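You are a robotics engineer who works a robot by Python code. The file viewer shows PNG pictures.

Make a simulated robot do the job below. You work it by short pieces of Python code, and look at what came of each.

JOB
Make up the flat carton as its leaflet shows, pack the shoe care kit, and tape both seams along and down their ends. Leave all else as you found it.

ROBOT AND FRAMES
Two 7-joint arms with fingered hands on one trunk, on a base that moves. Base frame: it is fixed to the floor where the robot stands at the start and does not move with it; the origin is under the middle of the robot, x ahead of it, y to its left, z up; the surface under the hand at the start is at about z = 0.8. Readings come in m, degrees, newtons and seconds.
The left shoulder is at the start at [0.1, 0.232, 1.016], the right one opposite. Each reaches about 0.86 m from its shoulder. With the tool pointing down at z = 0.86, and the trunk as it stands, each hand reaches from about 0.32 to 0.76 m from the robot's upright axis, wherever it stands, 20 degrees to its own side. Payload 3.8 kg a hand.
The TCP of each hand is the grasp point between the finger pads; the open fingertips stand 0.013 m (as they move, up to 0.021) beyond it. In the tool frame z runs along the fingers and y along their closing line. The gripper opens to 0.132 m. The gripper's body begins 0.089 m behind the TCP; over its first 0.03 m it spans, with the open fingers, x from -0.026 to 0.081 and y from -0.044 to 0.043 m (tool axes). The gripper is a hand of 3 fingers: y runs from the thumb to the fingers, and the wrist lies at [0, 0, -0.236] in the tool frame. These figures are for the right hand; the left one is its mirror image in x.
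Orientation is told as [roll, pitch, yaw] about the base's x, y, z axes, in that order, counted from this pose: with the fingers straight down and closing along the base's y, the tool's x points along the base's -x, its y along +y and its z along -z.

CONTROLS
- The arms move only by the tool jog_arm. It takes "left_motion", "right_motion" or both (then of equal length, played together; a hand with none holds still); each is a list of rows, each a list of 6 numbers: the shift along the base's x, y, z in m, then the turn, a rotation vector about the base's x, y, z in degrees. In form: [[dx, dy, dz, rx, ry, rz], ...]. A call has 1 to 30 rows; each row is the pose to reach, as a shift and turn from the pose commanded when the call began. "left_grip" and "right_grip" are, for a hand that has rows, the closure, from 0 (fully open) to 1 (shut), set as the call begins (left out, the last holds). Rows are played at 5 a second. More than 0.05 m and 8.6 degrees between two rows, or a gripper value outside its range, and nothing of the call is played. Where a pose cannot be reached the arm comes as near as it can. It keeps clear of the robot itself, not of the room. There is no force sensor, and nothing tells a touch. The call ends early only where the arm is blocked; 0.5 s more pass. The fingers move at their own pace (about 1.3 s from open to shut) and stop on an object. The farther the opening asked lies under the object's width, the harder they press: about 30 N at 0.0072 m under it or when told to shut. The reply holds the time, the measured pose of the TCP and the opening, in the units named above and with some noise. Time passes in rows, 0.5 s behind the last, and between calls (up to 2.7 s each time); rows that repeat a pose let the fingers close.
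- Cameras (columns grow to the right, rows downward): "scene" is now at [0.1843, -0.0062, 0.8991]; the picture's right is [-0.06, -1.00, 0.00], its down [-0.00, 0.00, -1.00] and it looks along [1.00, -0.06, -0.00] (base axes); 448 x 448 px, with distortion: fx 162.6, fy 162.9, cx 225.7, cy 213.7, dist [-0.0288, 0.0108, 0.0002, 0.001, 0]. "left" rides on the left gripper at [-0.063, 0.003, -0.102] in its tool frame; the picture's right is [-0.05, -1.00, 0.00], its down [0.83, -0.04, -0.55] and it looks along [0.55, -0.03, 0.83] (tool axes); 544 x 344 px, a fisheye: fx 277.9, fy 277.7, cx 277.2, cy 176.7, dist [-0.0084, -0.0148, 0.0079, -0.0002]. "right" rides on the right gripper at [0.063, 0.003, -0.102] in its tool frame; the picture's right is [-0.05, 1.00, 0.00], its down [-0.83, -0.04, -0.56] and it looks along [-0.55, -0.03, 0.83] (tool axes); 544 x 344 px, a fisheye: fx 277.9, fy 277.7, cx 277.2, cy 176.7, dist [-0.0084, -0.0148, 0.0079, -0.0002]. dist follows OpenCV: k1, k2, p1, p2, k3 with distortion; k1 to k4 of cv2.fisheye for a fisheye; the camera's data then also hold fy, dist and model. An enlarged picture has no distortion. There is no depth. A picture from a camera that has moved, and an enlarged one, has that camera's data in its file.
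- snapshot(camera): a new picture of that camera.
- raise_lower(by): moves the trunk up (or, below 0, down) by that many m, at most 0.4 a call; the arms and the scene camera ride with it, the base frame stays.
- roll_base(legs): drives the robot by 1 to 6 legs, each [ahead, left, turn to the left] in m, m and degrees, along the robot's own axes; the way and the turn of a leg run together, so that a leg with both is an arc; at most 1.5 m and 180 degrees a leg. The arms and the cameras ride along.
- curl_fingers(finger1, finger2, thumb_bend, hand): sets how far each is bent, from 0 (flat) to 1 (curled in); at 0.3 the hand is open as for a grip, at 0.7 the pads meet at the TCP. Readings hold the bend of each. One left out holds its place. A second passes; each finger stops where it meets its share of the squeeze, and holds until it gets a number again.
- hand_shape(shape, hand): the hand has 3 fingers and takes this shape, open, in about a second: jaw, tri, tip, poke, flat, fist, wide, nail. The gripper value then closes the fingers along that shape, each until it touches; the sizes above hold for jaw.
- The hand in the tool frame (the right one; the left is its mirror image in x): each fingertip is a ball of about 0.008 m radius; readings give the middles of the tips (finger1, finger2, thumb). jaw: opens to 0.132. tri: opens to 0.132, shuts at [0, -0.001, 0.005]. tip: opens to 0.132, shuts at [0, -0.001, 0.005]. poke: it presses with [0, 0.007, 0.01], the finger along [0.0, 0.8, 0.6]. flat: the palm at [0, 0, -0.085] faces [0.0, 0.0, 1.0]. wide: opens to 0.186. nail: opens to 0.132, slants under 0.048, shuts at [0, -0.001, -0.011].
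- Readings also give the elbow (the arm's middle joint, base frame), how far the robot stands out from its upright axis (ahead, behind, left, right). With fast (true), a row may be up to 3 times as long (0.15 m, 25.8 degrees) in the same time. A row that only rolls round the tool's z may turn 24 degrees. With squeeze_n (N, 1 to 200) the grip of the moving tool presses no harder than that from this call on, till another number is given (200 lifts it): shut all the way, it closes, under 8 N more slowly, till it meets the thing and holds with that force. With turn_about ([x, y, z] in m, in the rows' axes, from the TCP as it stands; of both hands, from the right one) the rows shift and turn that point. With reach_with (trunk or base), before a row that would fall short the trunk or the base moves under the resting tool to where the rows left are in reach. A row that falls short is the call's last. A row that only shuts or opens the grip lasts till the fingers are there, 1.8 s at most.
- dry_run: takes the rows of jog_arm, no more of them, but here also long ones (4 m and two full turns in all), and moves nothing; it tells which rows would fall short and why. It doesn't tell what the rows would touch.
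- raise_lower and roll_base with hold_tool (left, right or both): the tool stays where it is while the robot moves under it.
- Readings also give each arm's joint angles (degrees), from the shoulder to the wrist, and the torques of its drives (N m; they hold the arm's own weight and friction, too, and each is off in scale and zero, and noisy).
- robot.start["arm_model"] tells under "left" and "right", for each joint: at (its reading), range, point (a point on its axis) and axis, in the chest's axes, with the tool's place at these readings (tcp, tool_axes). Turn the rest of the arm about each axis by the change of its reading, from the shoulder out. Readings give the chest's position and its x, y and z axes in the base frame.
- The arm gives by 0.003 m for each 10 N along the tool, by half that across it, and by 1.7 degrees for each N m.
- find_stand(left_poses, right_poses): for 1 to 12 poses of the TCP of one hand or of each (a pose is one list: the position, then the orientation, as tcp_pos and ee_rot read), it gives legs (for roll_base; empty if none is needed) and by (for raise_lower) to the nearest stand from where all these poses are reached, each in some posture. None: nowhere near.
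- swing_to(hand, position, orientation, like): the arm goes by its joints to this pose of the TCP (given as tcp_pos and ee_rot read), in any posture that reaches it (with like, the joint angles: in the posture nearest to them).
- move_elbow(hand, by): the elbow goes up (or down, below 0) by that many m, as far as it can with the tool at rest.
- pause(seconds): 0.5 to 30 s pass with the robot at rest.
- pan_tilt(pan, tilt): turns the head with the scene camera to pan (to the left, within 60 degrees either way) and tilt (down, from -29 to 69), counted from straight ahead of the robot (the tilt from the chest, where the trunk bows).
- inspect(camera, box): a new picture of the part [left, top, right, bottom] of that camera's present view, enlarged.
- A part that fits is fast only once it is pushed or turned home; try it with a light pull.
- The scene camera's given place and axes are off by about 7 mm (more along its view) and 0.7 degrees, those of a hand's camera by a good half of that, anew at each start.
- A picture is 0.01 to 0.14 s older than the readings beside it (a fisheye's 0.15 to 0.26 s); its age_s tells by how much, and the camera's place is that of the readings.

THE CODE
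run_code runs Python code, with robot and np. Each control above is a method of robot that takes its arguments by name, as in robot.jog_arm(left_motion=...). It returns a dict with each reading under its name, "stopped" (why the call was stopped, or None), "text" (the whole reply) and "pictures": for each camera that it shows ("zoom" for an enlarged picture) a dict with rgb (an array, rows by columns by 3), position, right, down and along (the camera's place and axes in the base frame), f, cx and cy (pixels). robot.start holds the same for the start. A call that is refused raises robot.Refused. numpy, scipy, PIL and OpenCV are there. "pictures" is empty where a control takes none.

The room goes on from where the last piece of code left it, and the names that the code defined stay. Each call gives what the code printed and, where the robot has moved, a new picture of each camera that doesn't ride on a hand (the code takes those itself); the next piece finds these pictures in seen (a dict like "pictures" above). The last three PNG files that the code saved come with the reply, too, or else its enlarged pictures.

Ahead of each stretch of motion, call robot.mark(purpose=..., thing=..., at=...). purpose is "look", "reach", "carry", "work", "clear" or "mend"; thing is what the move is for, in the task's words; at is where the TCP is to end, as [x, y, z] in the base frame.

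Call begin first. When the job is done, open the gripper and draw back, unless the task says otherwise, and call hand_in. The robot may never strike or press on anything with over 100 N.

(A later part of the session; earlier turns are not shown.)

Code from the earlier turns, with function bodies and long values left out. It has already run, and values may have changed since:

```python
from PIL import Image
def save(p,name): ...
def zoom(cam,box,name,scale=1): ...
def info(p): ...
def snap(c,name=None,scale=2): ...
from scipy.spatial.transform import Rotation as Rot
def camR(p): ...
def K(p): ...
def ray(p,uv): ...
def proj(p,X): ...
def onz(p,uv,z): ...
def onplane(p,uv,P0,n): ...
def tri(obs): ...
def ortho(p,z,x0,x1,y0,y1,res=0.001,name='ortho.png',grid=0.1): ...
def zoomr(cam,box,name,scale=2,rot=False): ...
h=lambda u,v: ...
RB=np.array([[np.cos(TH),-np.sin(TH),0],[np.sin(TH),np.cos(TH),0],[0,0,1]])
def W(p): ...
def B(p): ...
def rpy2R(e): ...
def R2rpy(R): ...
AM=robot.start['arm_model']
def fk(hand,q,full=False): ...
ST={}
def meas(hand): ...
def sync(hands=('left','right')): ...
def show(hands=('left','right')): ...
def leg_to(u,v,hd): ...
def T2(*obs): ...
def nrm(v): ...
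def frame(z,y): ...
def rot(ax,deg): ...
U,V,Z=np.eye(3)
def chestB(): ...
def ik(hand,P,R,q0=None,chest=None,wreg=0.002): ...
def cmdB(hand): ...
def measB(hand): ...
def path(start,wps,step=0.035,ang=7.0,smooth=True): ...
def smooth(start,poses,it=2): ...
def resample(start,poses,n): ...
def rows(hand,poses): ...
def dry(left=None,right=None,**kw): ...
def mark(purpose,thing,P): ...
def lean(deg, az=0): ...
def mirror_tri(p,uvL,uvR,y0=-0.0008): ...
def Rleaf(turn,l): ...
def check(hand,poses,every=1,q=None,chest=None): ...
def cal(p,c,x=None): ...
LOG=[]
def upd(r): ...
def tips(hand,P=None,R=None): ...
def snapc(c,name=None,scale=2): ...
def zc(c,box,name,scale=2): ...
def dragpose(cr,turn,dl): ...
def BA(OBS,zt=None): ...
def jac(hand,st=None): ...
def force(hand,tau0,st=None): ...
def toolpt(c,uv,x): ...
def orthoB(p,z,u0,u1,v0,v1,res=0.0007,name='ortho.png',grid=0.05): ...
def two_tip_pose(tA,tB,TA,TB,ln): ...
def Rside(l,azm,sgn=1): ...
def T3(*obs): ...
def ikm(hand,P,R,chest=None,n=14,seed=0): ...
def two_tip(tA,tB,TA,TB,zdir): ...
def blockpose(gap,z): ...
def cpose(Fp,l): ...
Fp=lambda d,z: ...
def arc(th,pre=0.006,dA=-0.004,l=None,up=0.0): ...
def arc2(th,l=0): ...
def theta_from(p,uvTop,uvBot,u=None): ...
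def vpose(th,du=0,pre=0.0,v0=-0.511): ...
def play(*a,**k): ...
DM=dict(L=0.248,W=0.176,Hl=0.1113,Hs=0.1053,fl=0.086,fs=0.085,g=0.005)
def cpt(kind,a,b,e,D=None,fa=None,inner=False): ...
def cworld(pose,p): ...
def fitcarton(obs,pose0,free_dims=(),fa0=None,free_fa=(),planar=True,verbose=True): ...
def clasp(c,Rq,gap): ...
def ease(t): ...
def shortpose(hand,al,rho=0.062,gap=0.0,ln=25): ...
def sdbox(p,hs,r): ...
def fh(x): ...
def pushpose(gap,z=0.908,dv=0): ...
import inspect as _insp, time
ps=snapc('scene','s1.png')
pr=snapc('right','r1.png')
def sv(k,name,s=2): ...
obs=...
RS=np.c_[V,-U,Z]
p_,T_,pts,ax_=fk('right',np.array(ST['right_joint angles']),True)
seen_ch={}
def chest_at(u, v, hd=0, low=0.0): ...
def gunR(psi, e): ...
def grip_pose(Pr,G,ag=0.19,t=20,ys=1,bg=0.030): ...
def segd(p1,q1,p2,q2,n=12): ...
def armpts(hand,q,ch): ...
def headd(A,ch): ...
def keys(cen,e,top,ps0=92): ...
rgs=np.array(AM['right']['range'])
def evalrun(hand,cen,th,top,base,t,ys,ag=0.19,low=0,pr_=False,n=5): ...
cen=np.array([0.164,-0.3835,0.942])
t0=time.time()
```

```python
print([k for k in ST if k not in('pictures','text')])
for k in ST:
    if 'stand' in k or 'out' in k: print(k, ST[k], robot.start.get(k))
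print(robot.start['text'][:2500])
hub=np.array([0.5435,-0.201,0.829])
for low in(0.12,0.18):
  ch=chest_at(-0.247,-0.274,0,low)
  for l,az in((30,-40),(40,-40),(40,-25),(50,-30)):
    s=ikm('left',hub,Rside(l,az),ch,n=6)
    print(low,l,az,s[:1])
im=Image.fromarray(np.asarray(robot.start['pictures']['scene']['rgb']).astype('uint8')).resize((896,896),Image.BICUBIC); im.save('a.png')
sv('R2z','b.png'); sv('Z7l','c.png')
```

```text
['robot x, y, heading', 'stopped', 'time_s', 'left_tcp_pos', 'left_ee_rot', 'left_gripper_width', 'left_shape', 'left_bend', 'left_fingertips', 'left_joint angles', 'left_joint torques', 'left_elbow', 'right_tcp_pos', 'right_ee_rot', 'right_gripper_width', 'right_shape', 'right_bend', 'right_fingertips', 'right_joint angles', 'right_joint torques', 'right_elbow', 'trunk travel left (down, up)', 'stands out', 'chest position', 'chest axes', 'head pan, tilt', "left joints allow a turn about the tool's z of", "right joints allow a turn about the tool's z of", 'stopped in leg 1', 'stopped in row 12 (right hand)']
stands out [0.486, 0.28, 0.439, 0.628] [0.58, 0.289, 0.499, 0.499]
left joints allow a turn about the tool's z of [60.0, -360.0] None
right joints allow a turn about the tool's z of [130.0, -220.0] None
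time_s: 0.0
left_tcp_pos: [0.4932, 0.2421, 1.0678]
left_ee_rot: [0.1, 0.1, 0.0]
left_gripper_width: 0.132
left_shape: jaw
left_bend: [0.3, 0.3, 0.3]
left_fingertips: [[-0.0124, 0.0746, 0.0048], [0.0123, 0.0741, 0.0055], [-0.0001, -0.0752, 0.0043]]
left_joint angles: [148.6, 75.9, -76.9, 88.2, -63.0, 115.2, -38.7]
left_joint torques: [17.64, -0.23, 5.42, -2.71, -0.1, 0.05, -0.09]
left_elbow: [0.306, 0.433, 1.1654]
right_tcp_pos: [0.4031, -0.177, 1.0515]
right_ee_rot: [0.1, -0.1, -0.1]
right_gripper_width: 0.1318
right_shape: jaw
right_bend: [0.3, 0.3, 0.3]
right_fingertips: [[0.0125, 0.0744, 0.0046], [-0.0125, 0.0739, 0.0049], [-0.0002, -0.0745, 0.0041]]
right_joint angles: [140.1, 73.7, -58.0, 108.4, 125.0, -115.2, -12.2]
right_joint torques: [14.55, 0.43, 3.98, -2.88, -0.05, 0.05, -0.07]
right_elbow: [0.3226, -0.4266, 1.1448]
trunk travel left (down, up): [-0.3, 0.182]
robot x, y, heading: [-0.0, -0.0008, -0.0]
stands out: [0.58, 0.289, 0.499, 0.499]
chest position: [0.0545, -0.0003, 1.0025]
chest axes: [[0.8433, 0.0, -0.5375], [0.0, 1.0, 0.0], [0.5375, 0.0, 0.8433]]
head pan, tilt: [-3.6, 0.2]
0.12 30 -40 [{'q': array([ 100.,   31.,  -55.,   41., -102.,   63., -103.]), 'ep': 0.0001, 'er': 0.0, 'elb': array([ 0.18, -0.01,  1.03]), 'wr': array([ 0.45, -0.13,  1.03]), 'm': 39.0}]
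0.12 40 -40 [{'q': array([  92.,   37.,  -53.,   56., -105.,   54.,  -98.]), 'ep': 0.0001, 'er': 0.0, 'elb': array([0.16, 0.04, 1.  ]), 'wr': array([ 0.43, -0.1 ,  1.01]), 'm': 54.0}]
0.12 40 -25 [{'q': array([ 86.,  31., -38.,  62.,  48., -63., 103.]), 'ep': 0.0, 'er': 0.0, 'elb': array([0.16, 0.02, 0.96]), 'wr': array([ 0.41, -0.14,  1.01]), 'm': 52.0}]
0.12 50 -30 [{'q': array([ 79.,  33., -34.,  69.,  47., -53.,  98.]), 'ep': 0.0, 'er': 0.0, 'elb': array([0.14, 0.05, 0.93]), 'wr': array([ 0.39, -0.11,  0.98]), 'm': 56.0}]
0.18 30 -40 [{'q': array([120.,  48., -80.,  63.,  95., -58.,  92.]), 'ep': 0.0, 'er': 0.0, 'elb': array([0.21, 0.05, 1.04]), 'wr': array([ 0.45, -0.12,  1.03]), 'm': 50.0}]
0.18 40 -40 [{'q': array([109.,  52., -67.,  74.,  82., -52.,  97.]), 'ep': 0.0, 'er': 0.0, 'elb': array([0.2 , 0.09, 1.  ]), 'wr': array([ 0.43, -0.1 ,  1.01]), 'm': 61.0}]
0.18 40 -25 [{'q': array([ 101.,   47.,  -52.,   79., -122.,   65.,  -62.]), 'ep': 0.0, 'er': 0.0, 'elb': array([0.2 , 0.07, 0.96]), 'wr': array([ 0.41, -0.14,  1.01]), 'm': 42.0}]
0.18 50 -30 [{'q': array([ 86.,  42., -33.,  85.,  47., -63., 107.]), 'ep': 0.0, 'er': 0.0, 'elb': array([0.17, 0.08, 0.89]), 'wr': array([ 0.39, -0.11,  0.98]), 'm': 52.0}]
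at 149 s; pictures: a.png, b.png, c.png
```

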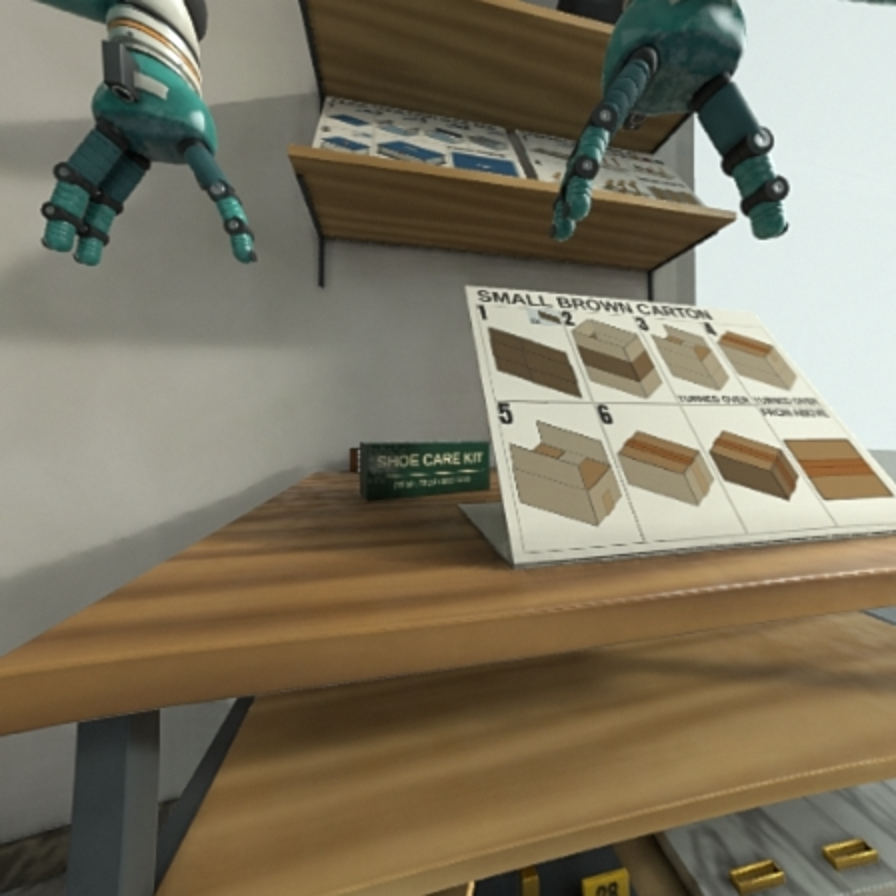

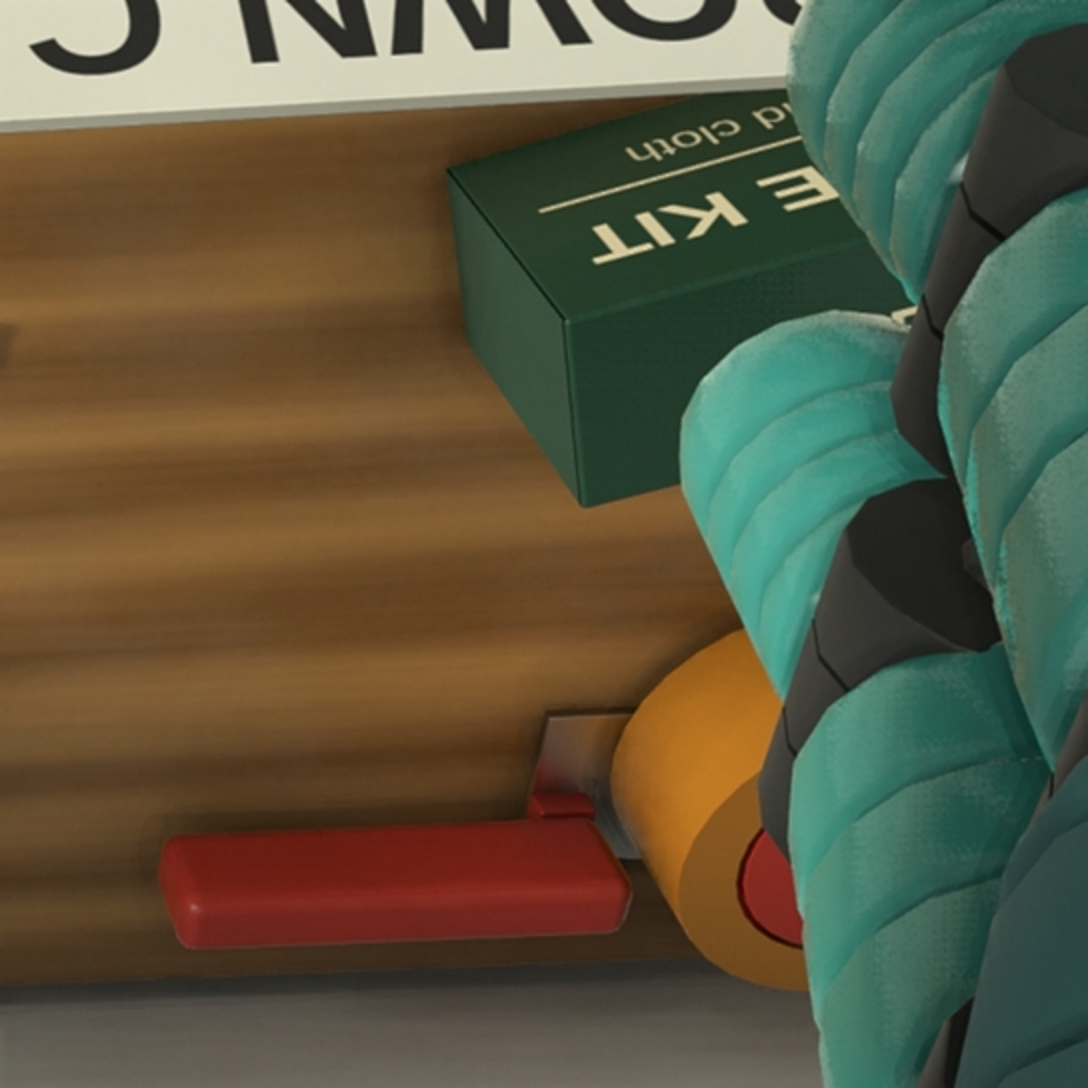

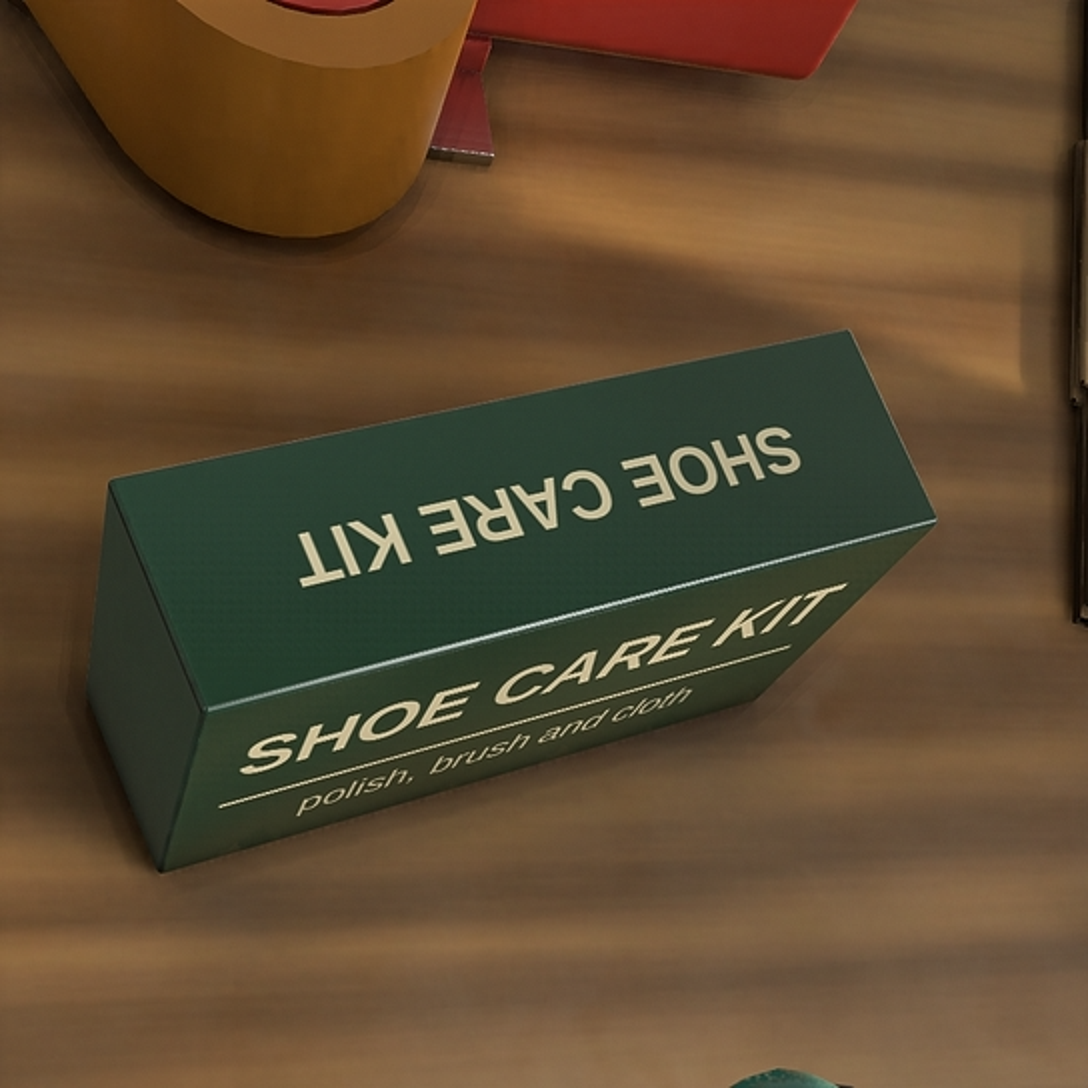

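```python
def chest_at(u,v,hd=0,low=0.0):
    f=low/0.182; pit=6.6+f*(32.5-6.6); x=-0.02+f*0.0745; z=1.185-low
    Rh=rot(Z,hd); return (np.array([u,v,0])+Rh@np.array([x,0,z]), Rh@rot(V,pit))
for k in ['SL','SR','L1','S1','L2','R2','L3','R3']:
    p_=globals()[k]; print(k,np.asarray(p_['rgb']).shape,B(p_['position']).round(2),(RB.T@np.array(p_['along'])).round(2))
sv('SL','a.png'); sv('L1','b.png'); sv('SR','c.png')
for low in(0.09,0.12,0.15,0.18):
  ch=chest_at(-0.247,-0.274,0,low)
  for l,az in((40,-25),(50,-25),(60,-20)):
    s=ikm('left',hub,Rside(l,az),ch,n=5)
    print(low,l,az,s[:1])
```

```text
SL (448, 448, 3) [-0.16 -0.09  1.08] [ 0.73  0.59 -0.34]
SR (448, 448, 3) [-0.18 -0.24  1.07] [ 0.54 -0.73 -0.42]
L1 (344, 544, 3) [0.23 0.03 1.35] [-0.55  0.04 -0.83]
S1 (448, 448, 3) [-0.16 -0.21  1.09] [ 0.82 -0.52 -0.26]
L2 (344, 544, 3) [ 0.29 -0.15  1.35] [-0.55 -0.03 -0.83]
R2 (344, 544, 3) [ 0.07 -0.56  1.33] [ 0.56 -0.03 -0.83]
L3 (344, 544, 3) [ 0.15 -0.09  1.11] [ 0.14 -0.23 -0.96]
R3 (344, 544, 3) [ 0.18 -0.53  1.22] [-0.14  0.56 -0.82]
0.09 40 -25 [{'q': array([  94.,   27.,  -59.,   38., -110.,   47.,  -85.]), 'ep': 0.0001, 'er': 0.0, 'elb': array([ 0.13, -0.02,  1.04]), 'wr': array([ 0.41, -0.14,  1.01]), 'm': 36.0}]
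0.09 50 -25 [{'q': array([ 79.,  24., -32.,  51.,  43., -47.,  95.]), 'ep': 0.0, 'er': 0.0, 'elb': array([ 0.11, -0.  ,  0.97]), 'wr': array([ 0.38, -0.12,  0.98]), 'm': 47.0}]
0.09 60 -20 [{'q': array([ 70.,  20., -22.,  59.,  25., -41., 101.]), 'ep': 0.0, 'er': 0.0, 'elb': array([ 0.08, -0.01,  0.92]), 'wr': array([ 0.35, -0.13,  0.95]), 'm': 43.0}]
0.12 40 -25 [{'q': array([  98.,   33.,  -58.,   49., -114.,   52.,  -78.]), 'ep': 0.0001, 'er': 0.0, 'elb': array([0.14, 0.01, 1.01]), 'wr': array([ 0.41, -0.14,  1.01]), 'm': 47.0}]
0.12 50 -25 [{'q': array([ 83.,  29., -33.,  60.,  43., -52., 100.]), 'ep': 0.0, 'er': 0.0, 'elb': array([0.12, 0.02, 0.94]), 'wr': array([ 0.38, -0.12,  0.98]), 'm': 52.0}]
0.12 60 -20 [{'q': array([ 74.,  24., -23.,  68.,  25., -47., 106.]), 'ep': 0.0, 'er': 0.0, 'elb': array([0.09, 0.01, 0.89]), 'wr': array([ 0.35, -0.13,  0.95]), 'm': 47.0}]
0.15 40 -25 [{'q': array([117.,  42., -92.,  57., -90.,  40., -69.]), 'ep': 0.0001, 'er': 0.1, 'elb': array([0.16, 0.02, 1.06]), 'wr': array([ 0.41, -0.14,  1.01]), 'm': 53.0}]
0.15 50 -25 [{'q': array([ 87.,  33., -32.,  67.,  43., -58., 103.]), 'ep': 0.0, 'er': 0.0, 'elb': array([0.13, 0.03, 0.91]), 'wr': array([ 0.38, -0.12,  0.98]), 'm': 56.0}]
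0.15 60 -20 [{'q': array([ 78.,  28., -24.,  75.,  25., -53., 109.]), 'ep': 0.0, 'er': 0.0, 'elb': array([0.11, 0.02, 0.86]), 'wr': array([ 0.35, -0.13,  0.95]), 'm': 51.0}]
0.18 40 -25 [{'q': array([ 107.,   42.,  -54.,   63., -117.,   62.,  -72.]), 'ep': 0.0, 'er': 0.0, 'elb': array([0.17, 0.04, 0.97]), 'wr': array([ 0.41, -0.14,  1.01]), 'm': 47.0}]
0.18 50 -25 [{'q': array([ 93.,  37., -32.,  72.,  44., -62., 106.]), 'ep': 0.0, 'er': 0.0, 'elb': array([0.15, 0.04, 0.89]), 'wr': array([ 0.38, -0.12,  0.98]), 'm': 53.0}]
0.18 60 -20 [{'q': array([ 84.,  32., -24.,  80.,  27., -58., 112.]), 'ep': 0.0, 'er': 0.0, 'elb': array([0.12, 0.03, 0.84]), 'wr': array([ 0.35, -0.13,  0.95]), 'm': 55.0}]
at 149 s; pictures: a.png, b.png, c.png
```

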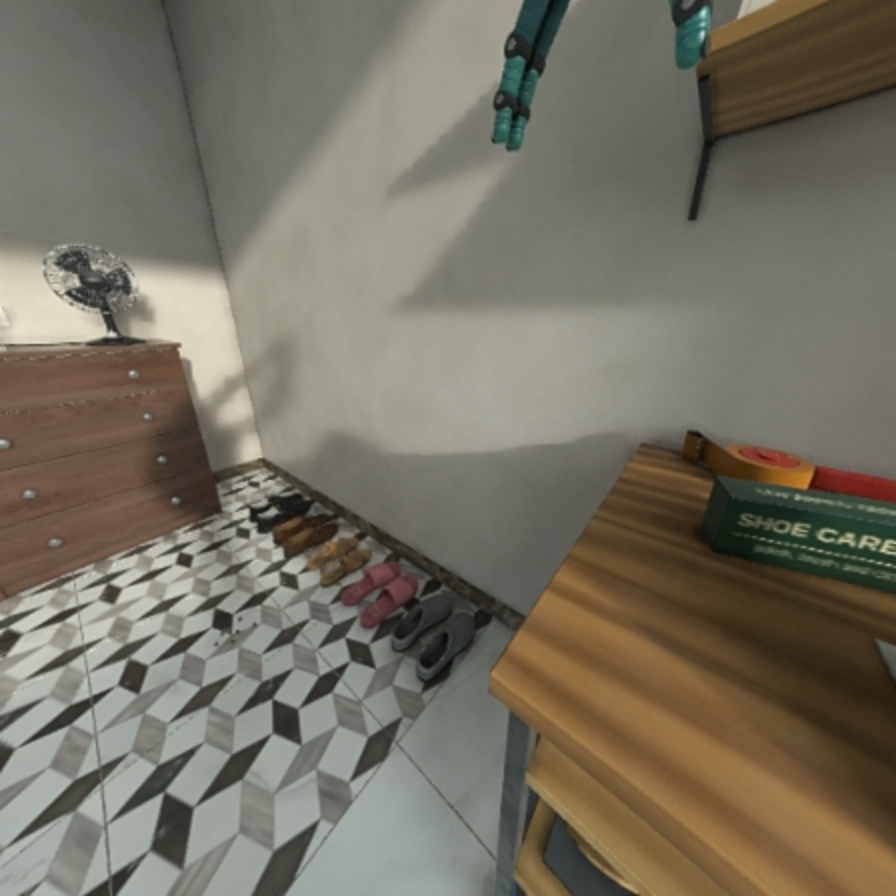

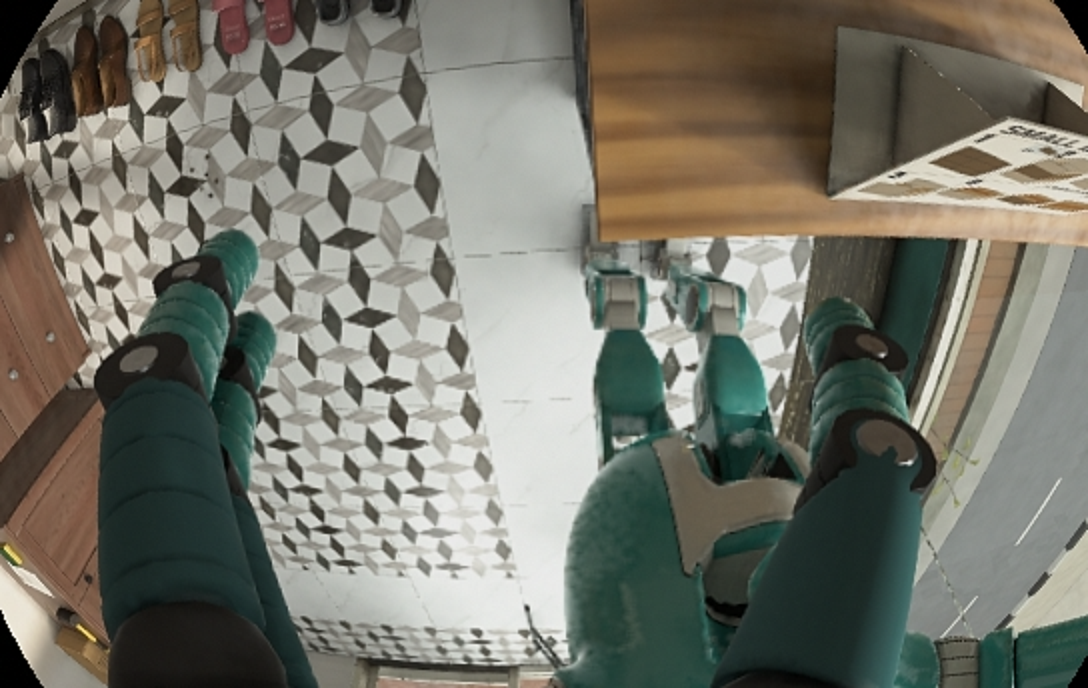

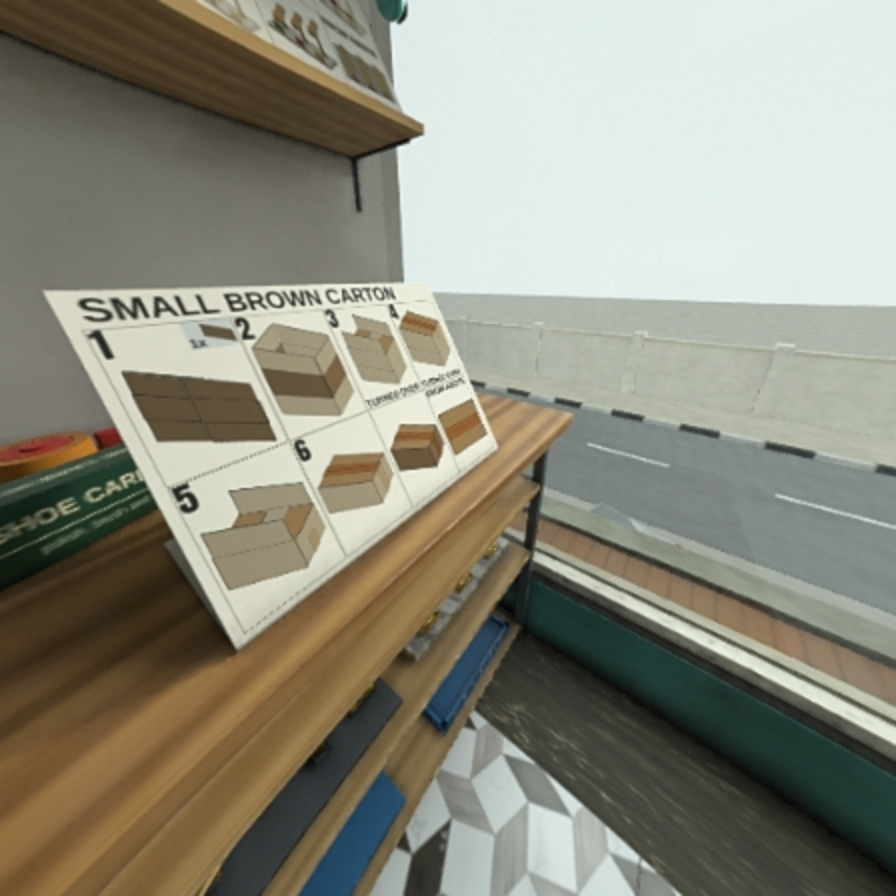

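```python
hub=np.array([0.5435,-0.201,0.836]); Rg=Rside(36,-48)
for low in(0.12,0.14,0.16):
    ch=chest_at(-0.247,-0.274,0,low); print(low,ikm('left',hub,Rg,ch,n=6)[:2])
P0,R0=cmdB('left')
low=0.15
pre=hub-Rg[:,2]*0.13+np.array([-0.03,0.01,0.0])
print(pre)
pa=path((P0,R0),[(P0+np.array([0.0,0.045,0.02]),R0,0.025),(np.array([0.27,-0.14,1.02]),Rside(36,-65)),(pre+Z*low,Rg)],0.04,8)
pa=smooth((P0,R0),pa,2); print(len(pa))
q=check('left',pa,3); dry(left=pa)
for f in(0.05,0.1,0.15):
    s=ik('left',pre+Z*(low-f),Rg,q,chest_at(-0.247,-0.274,0,f)); q=s['q']; print(s)
print(ik('left',hub,Rg,q,chest_at(-0.247,-0.274,0,low)))
```

```text
0.12 [{'q': array([ 106.,   22.,  -48.,   13.,  -93.,   60., -133.]), 'ep': 0.0019, 'er': 0.6, 'elb': array([ 0.15, -0.06,  1.05]), 'wr': array([ 0.45, -0.1 ,  1.03]), 'm': 11.0}, {'q': array([105.,  18.,  -3.,  12.,  43., -64.,  44.]), 'ep': 0.0018, 'er': 0.5, 'elb': array([ 0.15, -0.07,  1.05]), 'wr': array([ 0.45, -0.1 ,  1.03]), 'm': 10.0}]
0.14 [{'q': array([102.,  21.,  -8.,  27.,  46., -72.,  52.]), 'ep': 0.0001, 'er': 0.0, 'elb': array([ 0.16, -0.05,  1.  ]), 'wr': array([ 0.45, -0.1 ,  1.03]), 'm': 25.0}, {'q': array([ 106.,   29.,  -49.,   27.,  -95.,   63., -124.]), 'ep': 0.0002, 'er': 0.1, 'elb': array([ 0.16, -0.03,  1.02]), 'wr': array([ 0.45, -0.1 ,  1.03]), 'm': 25.0}]
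0.16 [{'q': array([103.,  24., -11.,  36.,  48., -76.,  57.]), 'ep': 0.0001, 'er': 0.0, 'elb': array([ 0.16, -0.04,  0.97]), 'wr': array([ 0.45, -0.1 ,  1.03]), 'm': 34.0}, {'q': array([ 108.,   34.,  -49.,   36.,  -97.,   65., -118.]), 'ep': 0.0001, 'er': 0.0, 'elb': array([ 0.17, -0.01,  1.  ]), 'wr': array([ 0.45, -0.1 ,  1.03]), 'm': 34.0}]
[ 0.46237034 -0.13421476  0.94117221]
12
0 [ 0.168 -0.218  0.919] {'q': array([ 109.,   56., -119.,  111.,  -52.,   24., -129.]), 'ep': 0.0, 'er': 0.0, 'elb': array([0.04, 0.11, 1.3 ]), 'wr': array([ 0.16, -0.09,  1.12])}
3 [ 0.218 -0.168  0.974] {'q': array([ 112.,   65., -117.,  108.,  -48.,   29., -130.]), 'ep': 0.0, 'er': 0.0, 'elb': array([0.01, 0.15, 1.32]), 'wr': array([ 0.19, -0.04,  1.17])}
6 [ 0.302 -0.14   1.031] {'q': array([ 114.,   65., -115.,   94.,  -43.,   35., -126.]), 'ep': 0.0, 'er': 0.0, 'elb': array([0.01, 0.14, 1.33]), 'wr': array([ 0.24, -0.02,  1.22])}
9 [ 0.398 -0.136  1.067] {'q': array([ 112.,   53., -111.,   69.,  -38.,   44., -126.]), 'ep': 0.0, 'er': 0.0, 'elb': array([0.05, 0.09, 1.32]), 'wr': array([ 0.32, -0.02,  1.26])}
11 [ 0.462 -0.134  1.091] {'q': array([ 109.,   41., -109.,   42.,  -34.,   55., -129.]), 'ep': 0.0, 'er': 0.0, 'elb': array([0.08, 0.03, 1.29]), 'wr': array([ 0.37, -0.03,  1.28])}
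every row is in reach
left fingertips at the last pose, as now bent (base frame): [[0.847, 0.144, 1.093], [0.832, 0.156, 1.078], [0.768, 0.069, 1.087]]
{'q': array([ 119.,   49., -111.,   55.,  -37.,   50., -123.]), 'ep': 0.0, 'er': 0.0, 'elb': array([0.09, 0.06, 1.26]), 'wr': array([ 0.37, -0.03,  1.23])}
{'q': array([ 129.,   55., -113.,   64.,  -41.,   47., -119.]), 'ep': 0.0, 'er': 0.0, 'elb': array([0.09, 0.08, 1.22]), 'wr': array([ 0.37, -0.03,  1.18])}
{'q': array([ 139.,   61., -114.,   72.,  -45.,   45., -114.]), 'ep': 0.0, 'er': 0.0, 'elb': array([0.1 , 0.1 , 1.18]), 'wr': array([ 0.37, -0.03,  1.13])}
{'q': array([ 121.,   34., -106.,   32.,  -39.,   49., -128.]), 'ep': 0.0001, 'er': 0.0, 'elb': array([ 0.16, -0.02,  1.06]), 'wr': array([ 0.45, -0.1 ,  1.03])}
at 149 s; pictures: scene
```

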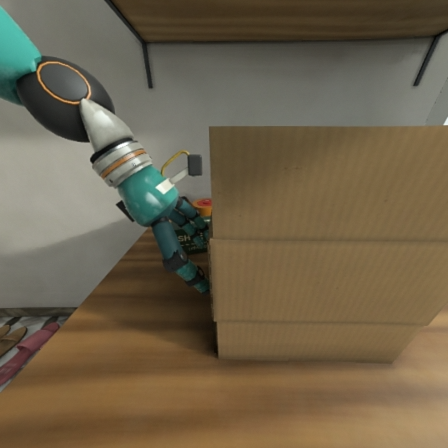

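```python
low=0.16
pre=np.array([0.435,-0.125,0.935])
pa=path((P0,R0),[(P0+np.array([0.0,0.045,0.02]),R0,0.025),(np.array([0.26,-0.14,1.02]),Rside(36,-65)),(pre+Z*low,Rg)],0.04,8)
pa=smooth((P0,R0),pa,2)
mark('reach','tape gun',hub)
play(left=pa,lg=0.0)
r=upd(robot.raise_lower(by=-low)); sync(); show()
print(r['text'][:300])
L46=snapc('left','a.png')
```

```text
t 152.6 stopped: None | base uv [-0.247 -0.274] hd 0.2 chest [-0.267 -0.275  1.185]
Traceback (most recent call last):
  File "code13", line 73, in play
    if not quiet: show([hd for hd,ps in(('left',left),('right',right)) if ps])
                  ~~~~^^^^^^^^^^^^^^^^^^^^^^^^^^^^^^^^^^^^^^^^^^^^^^^^^^^^^^^^
  File "code10", line 15, in show
    P,R=meas(hd); Rb=RB.T@R
        ~~~~^^^^
  File "code10", line 7, in meas
    def meas(hand): return np.array(ST[hand+'_tcp_pos']),rpy2R(ST[hand+'_ee_rot'])
                                                         ~~~~~^^^^^^^^^^^^^^^^^^^^
  File "code9", line 10, in rpy2R
    def rpy2R(e): return (Rot.from_euler('xyz',e,degrees=True)*R0).as_matrix()
                          ~~~~~~~~~~~~~~~~~~~~~~~~~~~~~~~~~~~~^~~
TypeError: Argument 'other' has incorrect type (expected scipy.spatial.transform._rotation.Rotation, got numpy.ndarray)
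at 153 s; pictures: scene
```

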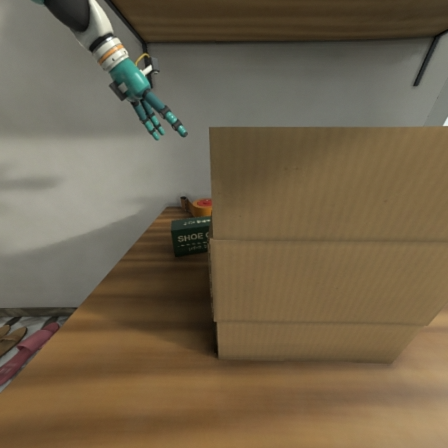

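```python
R0=Rot.from_matrix(np.diag([-1.,1.,-1.]))
import types
used={}
for n_,f_ in list(globals().items()):
    if isinstance(f_,types.FunctionType) and f_.__globals__ is globals():
        def names(c):
            s_=set(c.co_names)
            for k_ in c.co_consts:
                if isinstance(k_,types.CodeType): s_|=names(k_)
            return s_
        for g_ in names(f_.__code__):
            if g_ in globals() and not isinstance(globals()[g_],(types.FunctionType,types.ModuleType,type)): used.setdefault(g_,[]).append(n_)
print({k_:v_[:4] for k_,v_ in used.items()})
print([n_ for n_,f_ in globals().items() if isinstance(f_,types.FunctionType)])
show()
```

```text
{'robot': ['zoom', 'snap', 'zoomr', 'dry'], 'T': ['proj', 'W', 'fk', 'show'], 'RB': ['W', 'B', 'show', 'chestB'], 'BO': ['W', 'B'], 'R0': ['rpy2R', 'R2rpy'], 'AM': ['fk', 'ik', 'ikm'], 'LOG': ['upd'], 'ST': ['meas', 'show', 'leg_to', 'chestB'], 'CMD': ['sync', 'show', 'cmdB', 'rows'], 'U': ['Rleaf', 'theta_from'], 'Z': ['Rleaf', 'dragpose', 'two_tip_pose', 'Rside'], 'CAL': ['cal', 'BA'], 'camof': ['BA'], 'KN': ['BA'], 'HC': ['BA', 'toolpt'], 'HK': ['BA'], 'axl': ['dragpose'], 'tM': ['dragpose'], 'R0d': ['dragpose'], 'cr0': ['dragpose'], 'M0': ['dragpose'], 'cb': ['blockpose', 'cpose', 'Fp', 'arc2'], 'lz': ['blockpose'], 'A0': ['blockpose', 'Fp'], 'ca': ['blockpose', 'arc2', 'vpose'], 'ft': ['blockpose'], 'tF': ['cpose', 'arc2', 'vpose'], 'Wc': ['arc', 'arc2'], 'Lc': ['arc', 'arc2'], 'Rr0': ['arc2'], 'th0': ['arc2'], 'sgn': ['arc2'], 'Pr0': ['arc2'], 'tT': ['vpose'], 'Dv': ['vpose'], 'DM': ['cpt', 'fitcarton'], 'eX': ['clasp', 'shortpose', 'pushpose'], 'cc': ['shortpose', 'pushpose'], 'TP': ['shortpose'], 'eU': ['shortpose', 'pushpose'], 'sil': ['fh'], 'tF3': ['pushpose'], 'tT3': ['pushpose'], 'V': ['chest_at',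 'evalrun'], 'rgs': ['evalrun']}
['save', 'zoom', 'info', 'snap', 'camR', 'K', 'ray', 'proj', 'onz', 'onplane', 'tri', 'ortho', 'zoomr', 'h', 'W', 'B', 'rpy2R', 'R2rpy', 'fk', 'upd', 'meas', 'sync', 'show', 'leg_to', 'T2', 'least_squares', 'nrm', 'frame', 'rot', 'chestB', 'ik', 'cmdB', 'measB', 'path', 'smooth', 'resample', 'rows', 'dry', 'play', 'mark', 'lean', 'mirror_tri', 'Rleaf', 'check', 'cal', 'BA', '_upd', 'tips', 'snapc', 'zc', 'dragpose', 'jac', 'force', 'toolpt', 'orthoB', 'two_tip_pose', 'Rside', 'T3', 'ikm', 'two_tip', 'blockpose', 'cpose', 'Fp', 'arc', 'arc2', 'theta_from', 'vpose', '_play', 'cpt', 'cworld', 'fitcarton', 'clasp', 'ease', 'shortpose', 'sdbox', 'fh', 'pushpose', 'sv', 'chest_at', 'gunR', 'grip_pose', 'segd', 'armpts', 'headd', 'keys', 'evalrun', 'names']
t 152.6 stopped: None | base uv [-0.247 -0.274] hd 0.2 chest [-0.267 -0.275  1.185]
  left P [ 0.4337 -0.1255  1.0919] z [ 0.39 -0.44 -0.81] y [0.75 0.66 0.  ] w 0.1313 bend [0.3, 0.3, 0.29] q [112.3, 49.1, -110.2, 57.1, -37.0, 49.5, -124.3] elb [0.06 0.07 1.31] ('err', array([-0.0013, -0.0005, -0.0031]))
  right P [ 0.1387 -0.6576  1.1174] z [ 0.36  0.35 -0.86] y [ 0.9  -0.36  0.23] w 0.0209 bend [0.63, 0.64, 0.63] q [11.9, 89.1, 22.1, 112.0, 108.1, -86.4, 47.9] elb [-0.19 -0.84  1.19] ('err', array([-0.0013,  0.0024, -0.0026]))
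at 153 s; pictures: none, as the robot has not moved
```

```python
mark('reach','tape gun',hub)
r=upd(robot.raise_lower(by=-0.16)); sync(); show()
print(ST['stands out'],ST['trunk travel left (down, up)'],chestB())
L46=snapc('left','a.png')
Z46=zc('left',[130,0,430,300],'b.png')
```

```text
t 155.1 stopped: None | base uv [-0.247 -0.274] hd 0.2 chest [-0.197 -0.276  1.025]
  left P [ 0.4352 -0.1246  0.9294] z [ 0.39 -0.44 -0.81] y [0.75 0.66 0.  ] w 0.1313 bend [0.3, 0.3, 0.29] q [116.7, 69.0, -69.7, 84.0, -78.8, 62.1, -96.5] elb [0.11 0.15 1.08] ('err', array([0., 0., 0.]))
  right P [ 0.1408 -0.6594  0.9571] z [ 0.36  0.35 -0.87] y [ 0.9  -0.36  0.23] w 0.0209 bend [0.63, 0.64, 0.63] q [14.1, 79.2, 58.2, 121.9, 107.8, -100.7, 53.9] elb [-0.15 -0.84  0.96] ('err', array([0., 0., 0.]))
[0.759, 0.284, 0.495, 0.631] [-0.323, 0.159] (array([-0.19703946, -0.27561776,  1.0248    ]), array([[ 0.85765083, -0.00363507,  0.51432494],
       [ 0.00316471,  0.99999699,  0.00187281],
       [-0.5143    ,  0.        ,  0.8576    ]]))
at 155 s; pictures: scene, a.png, b.png
```

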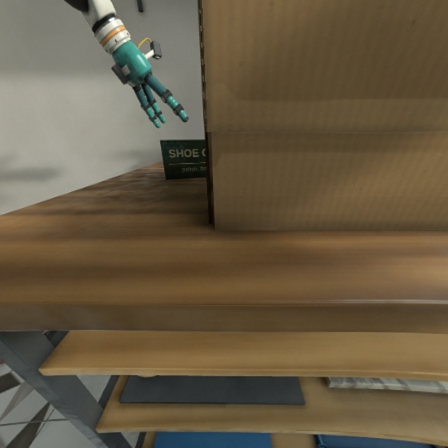

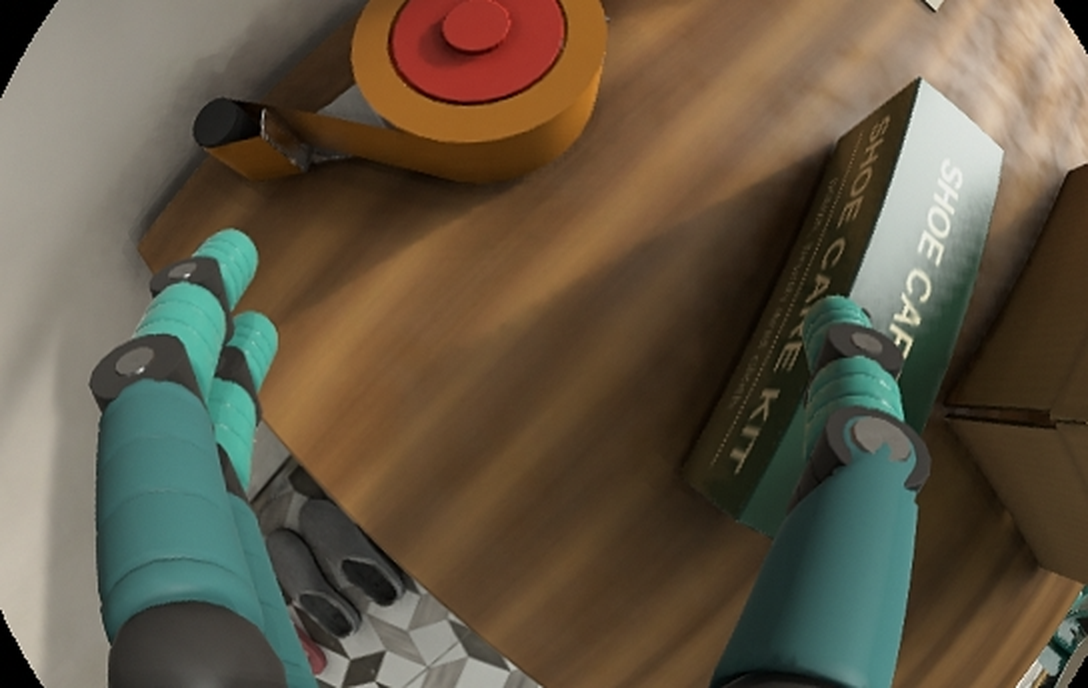

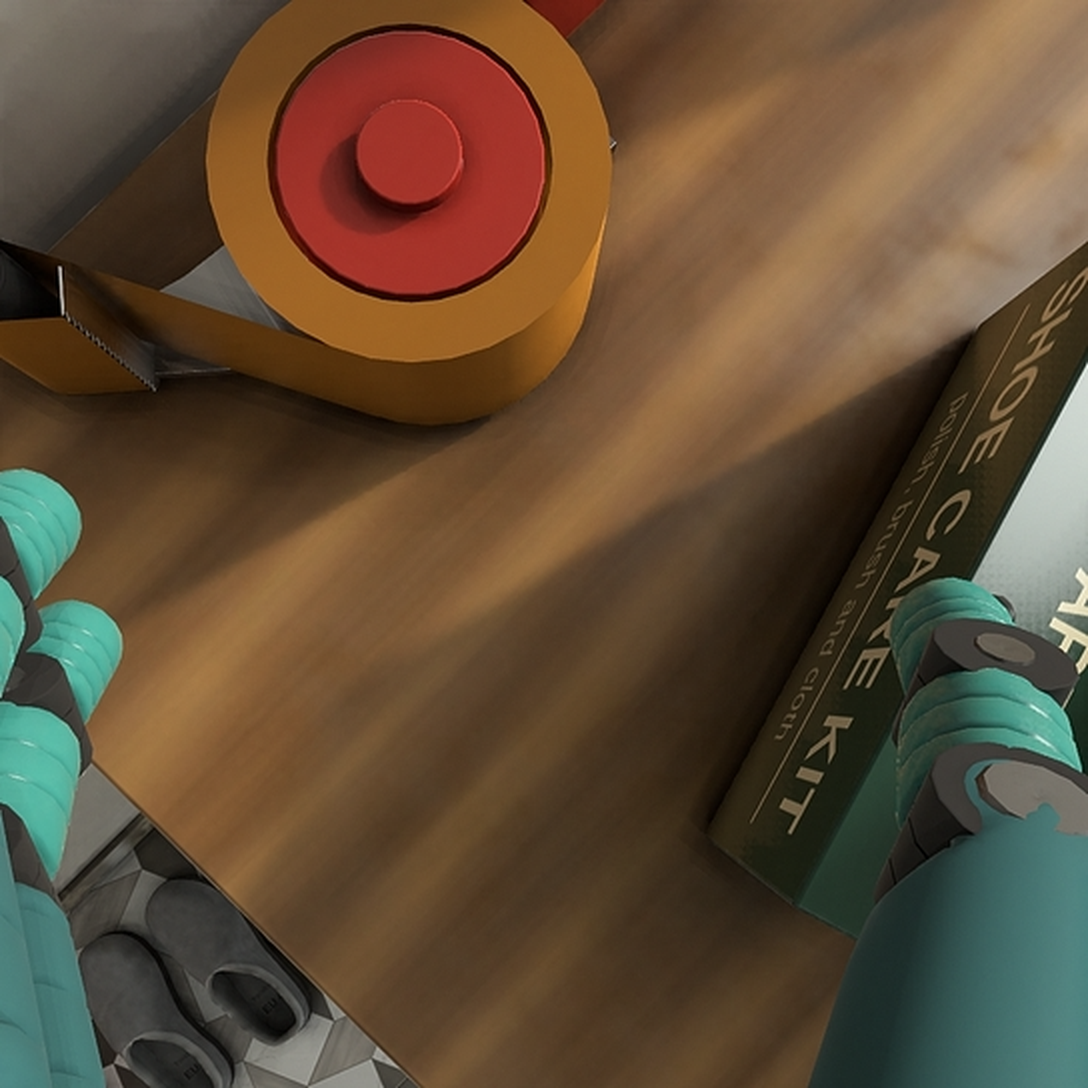

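```python
Z46b=zc('left',[80,0,320,130],'a.png')
Z46c=zc('left',[85,25,185,115],'b.png')
for nm,uv,z in(('rim L',(207,165),0.853),('rim R',(611,165),0.853),('rim B',(400,361),0.853),('hubL',(276,163),0.854),('hubR',(546,163),0.854),('knob',(409,152),0.861),('blade tip',(63,317),0.853),('blade root',(61,267),0.853)):
    print(nm,B(onz(Z46,h(*uv),z)).round(4))
print(B(onz(L46,h(217,122),0.854)).round(4))
```

```text
rim L [[ 0.5821 -0.1618  0.853 ]]
rim R [[ 0.5059 -0.2392  0.853 ]]
rim B [[ 0.5083 -0.1604  0.853 ]]
hubL [[ 0.5689 -0.1749  0.854 ]]
hubR [[ 0.5182 -0.2264  0.854 ]]
knob [[ 0.5419 -0.1994  0.861 ]]
blade tip [[ 0.5795 -0.1058  0.853 ]]
blade root [[ 0.5895 -0.1149  0.853 ]]
[[ 0.605  -0.0956  0.854 ]]
at 155 s; pictures: a.png, b.png
```

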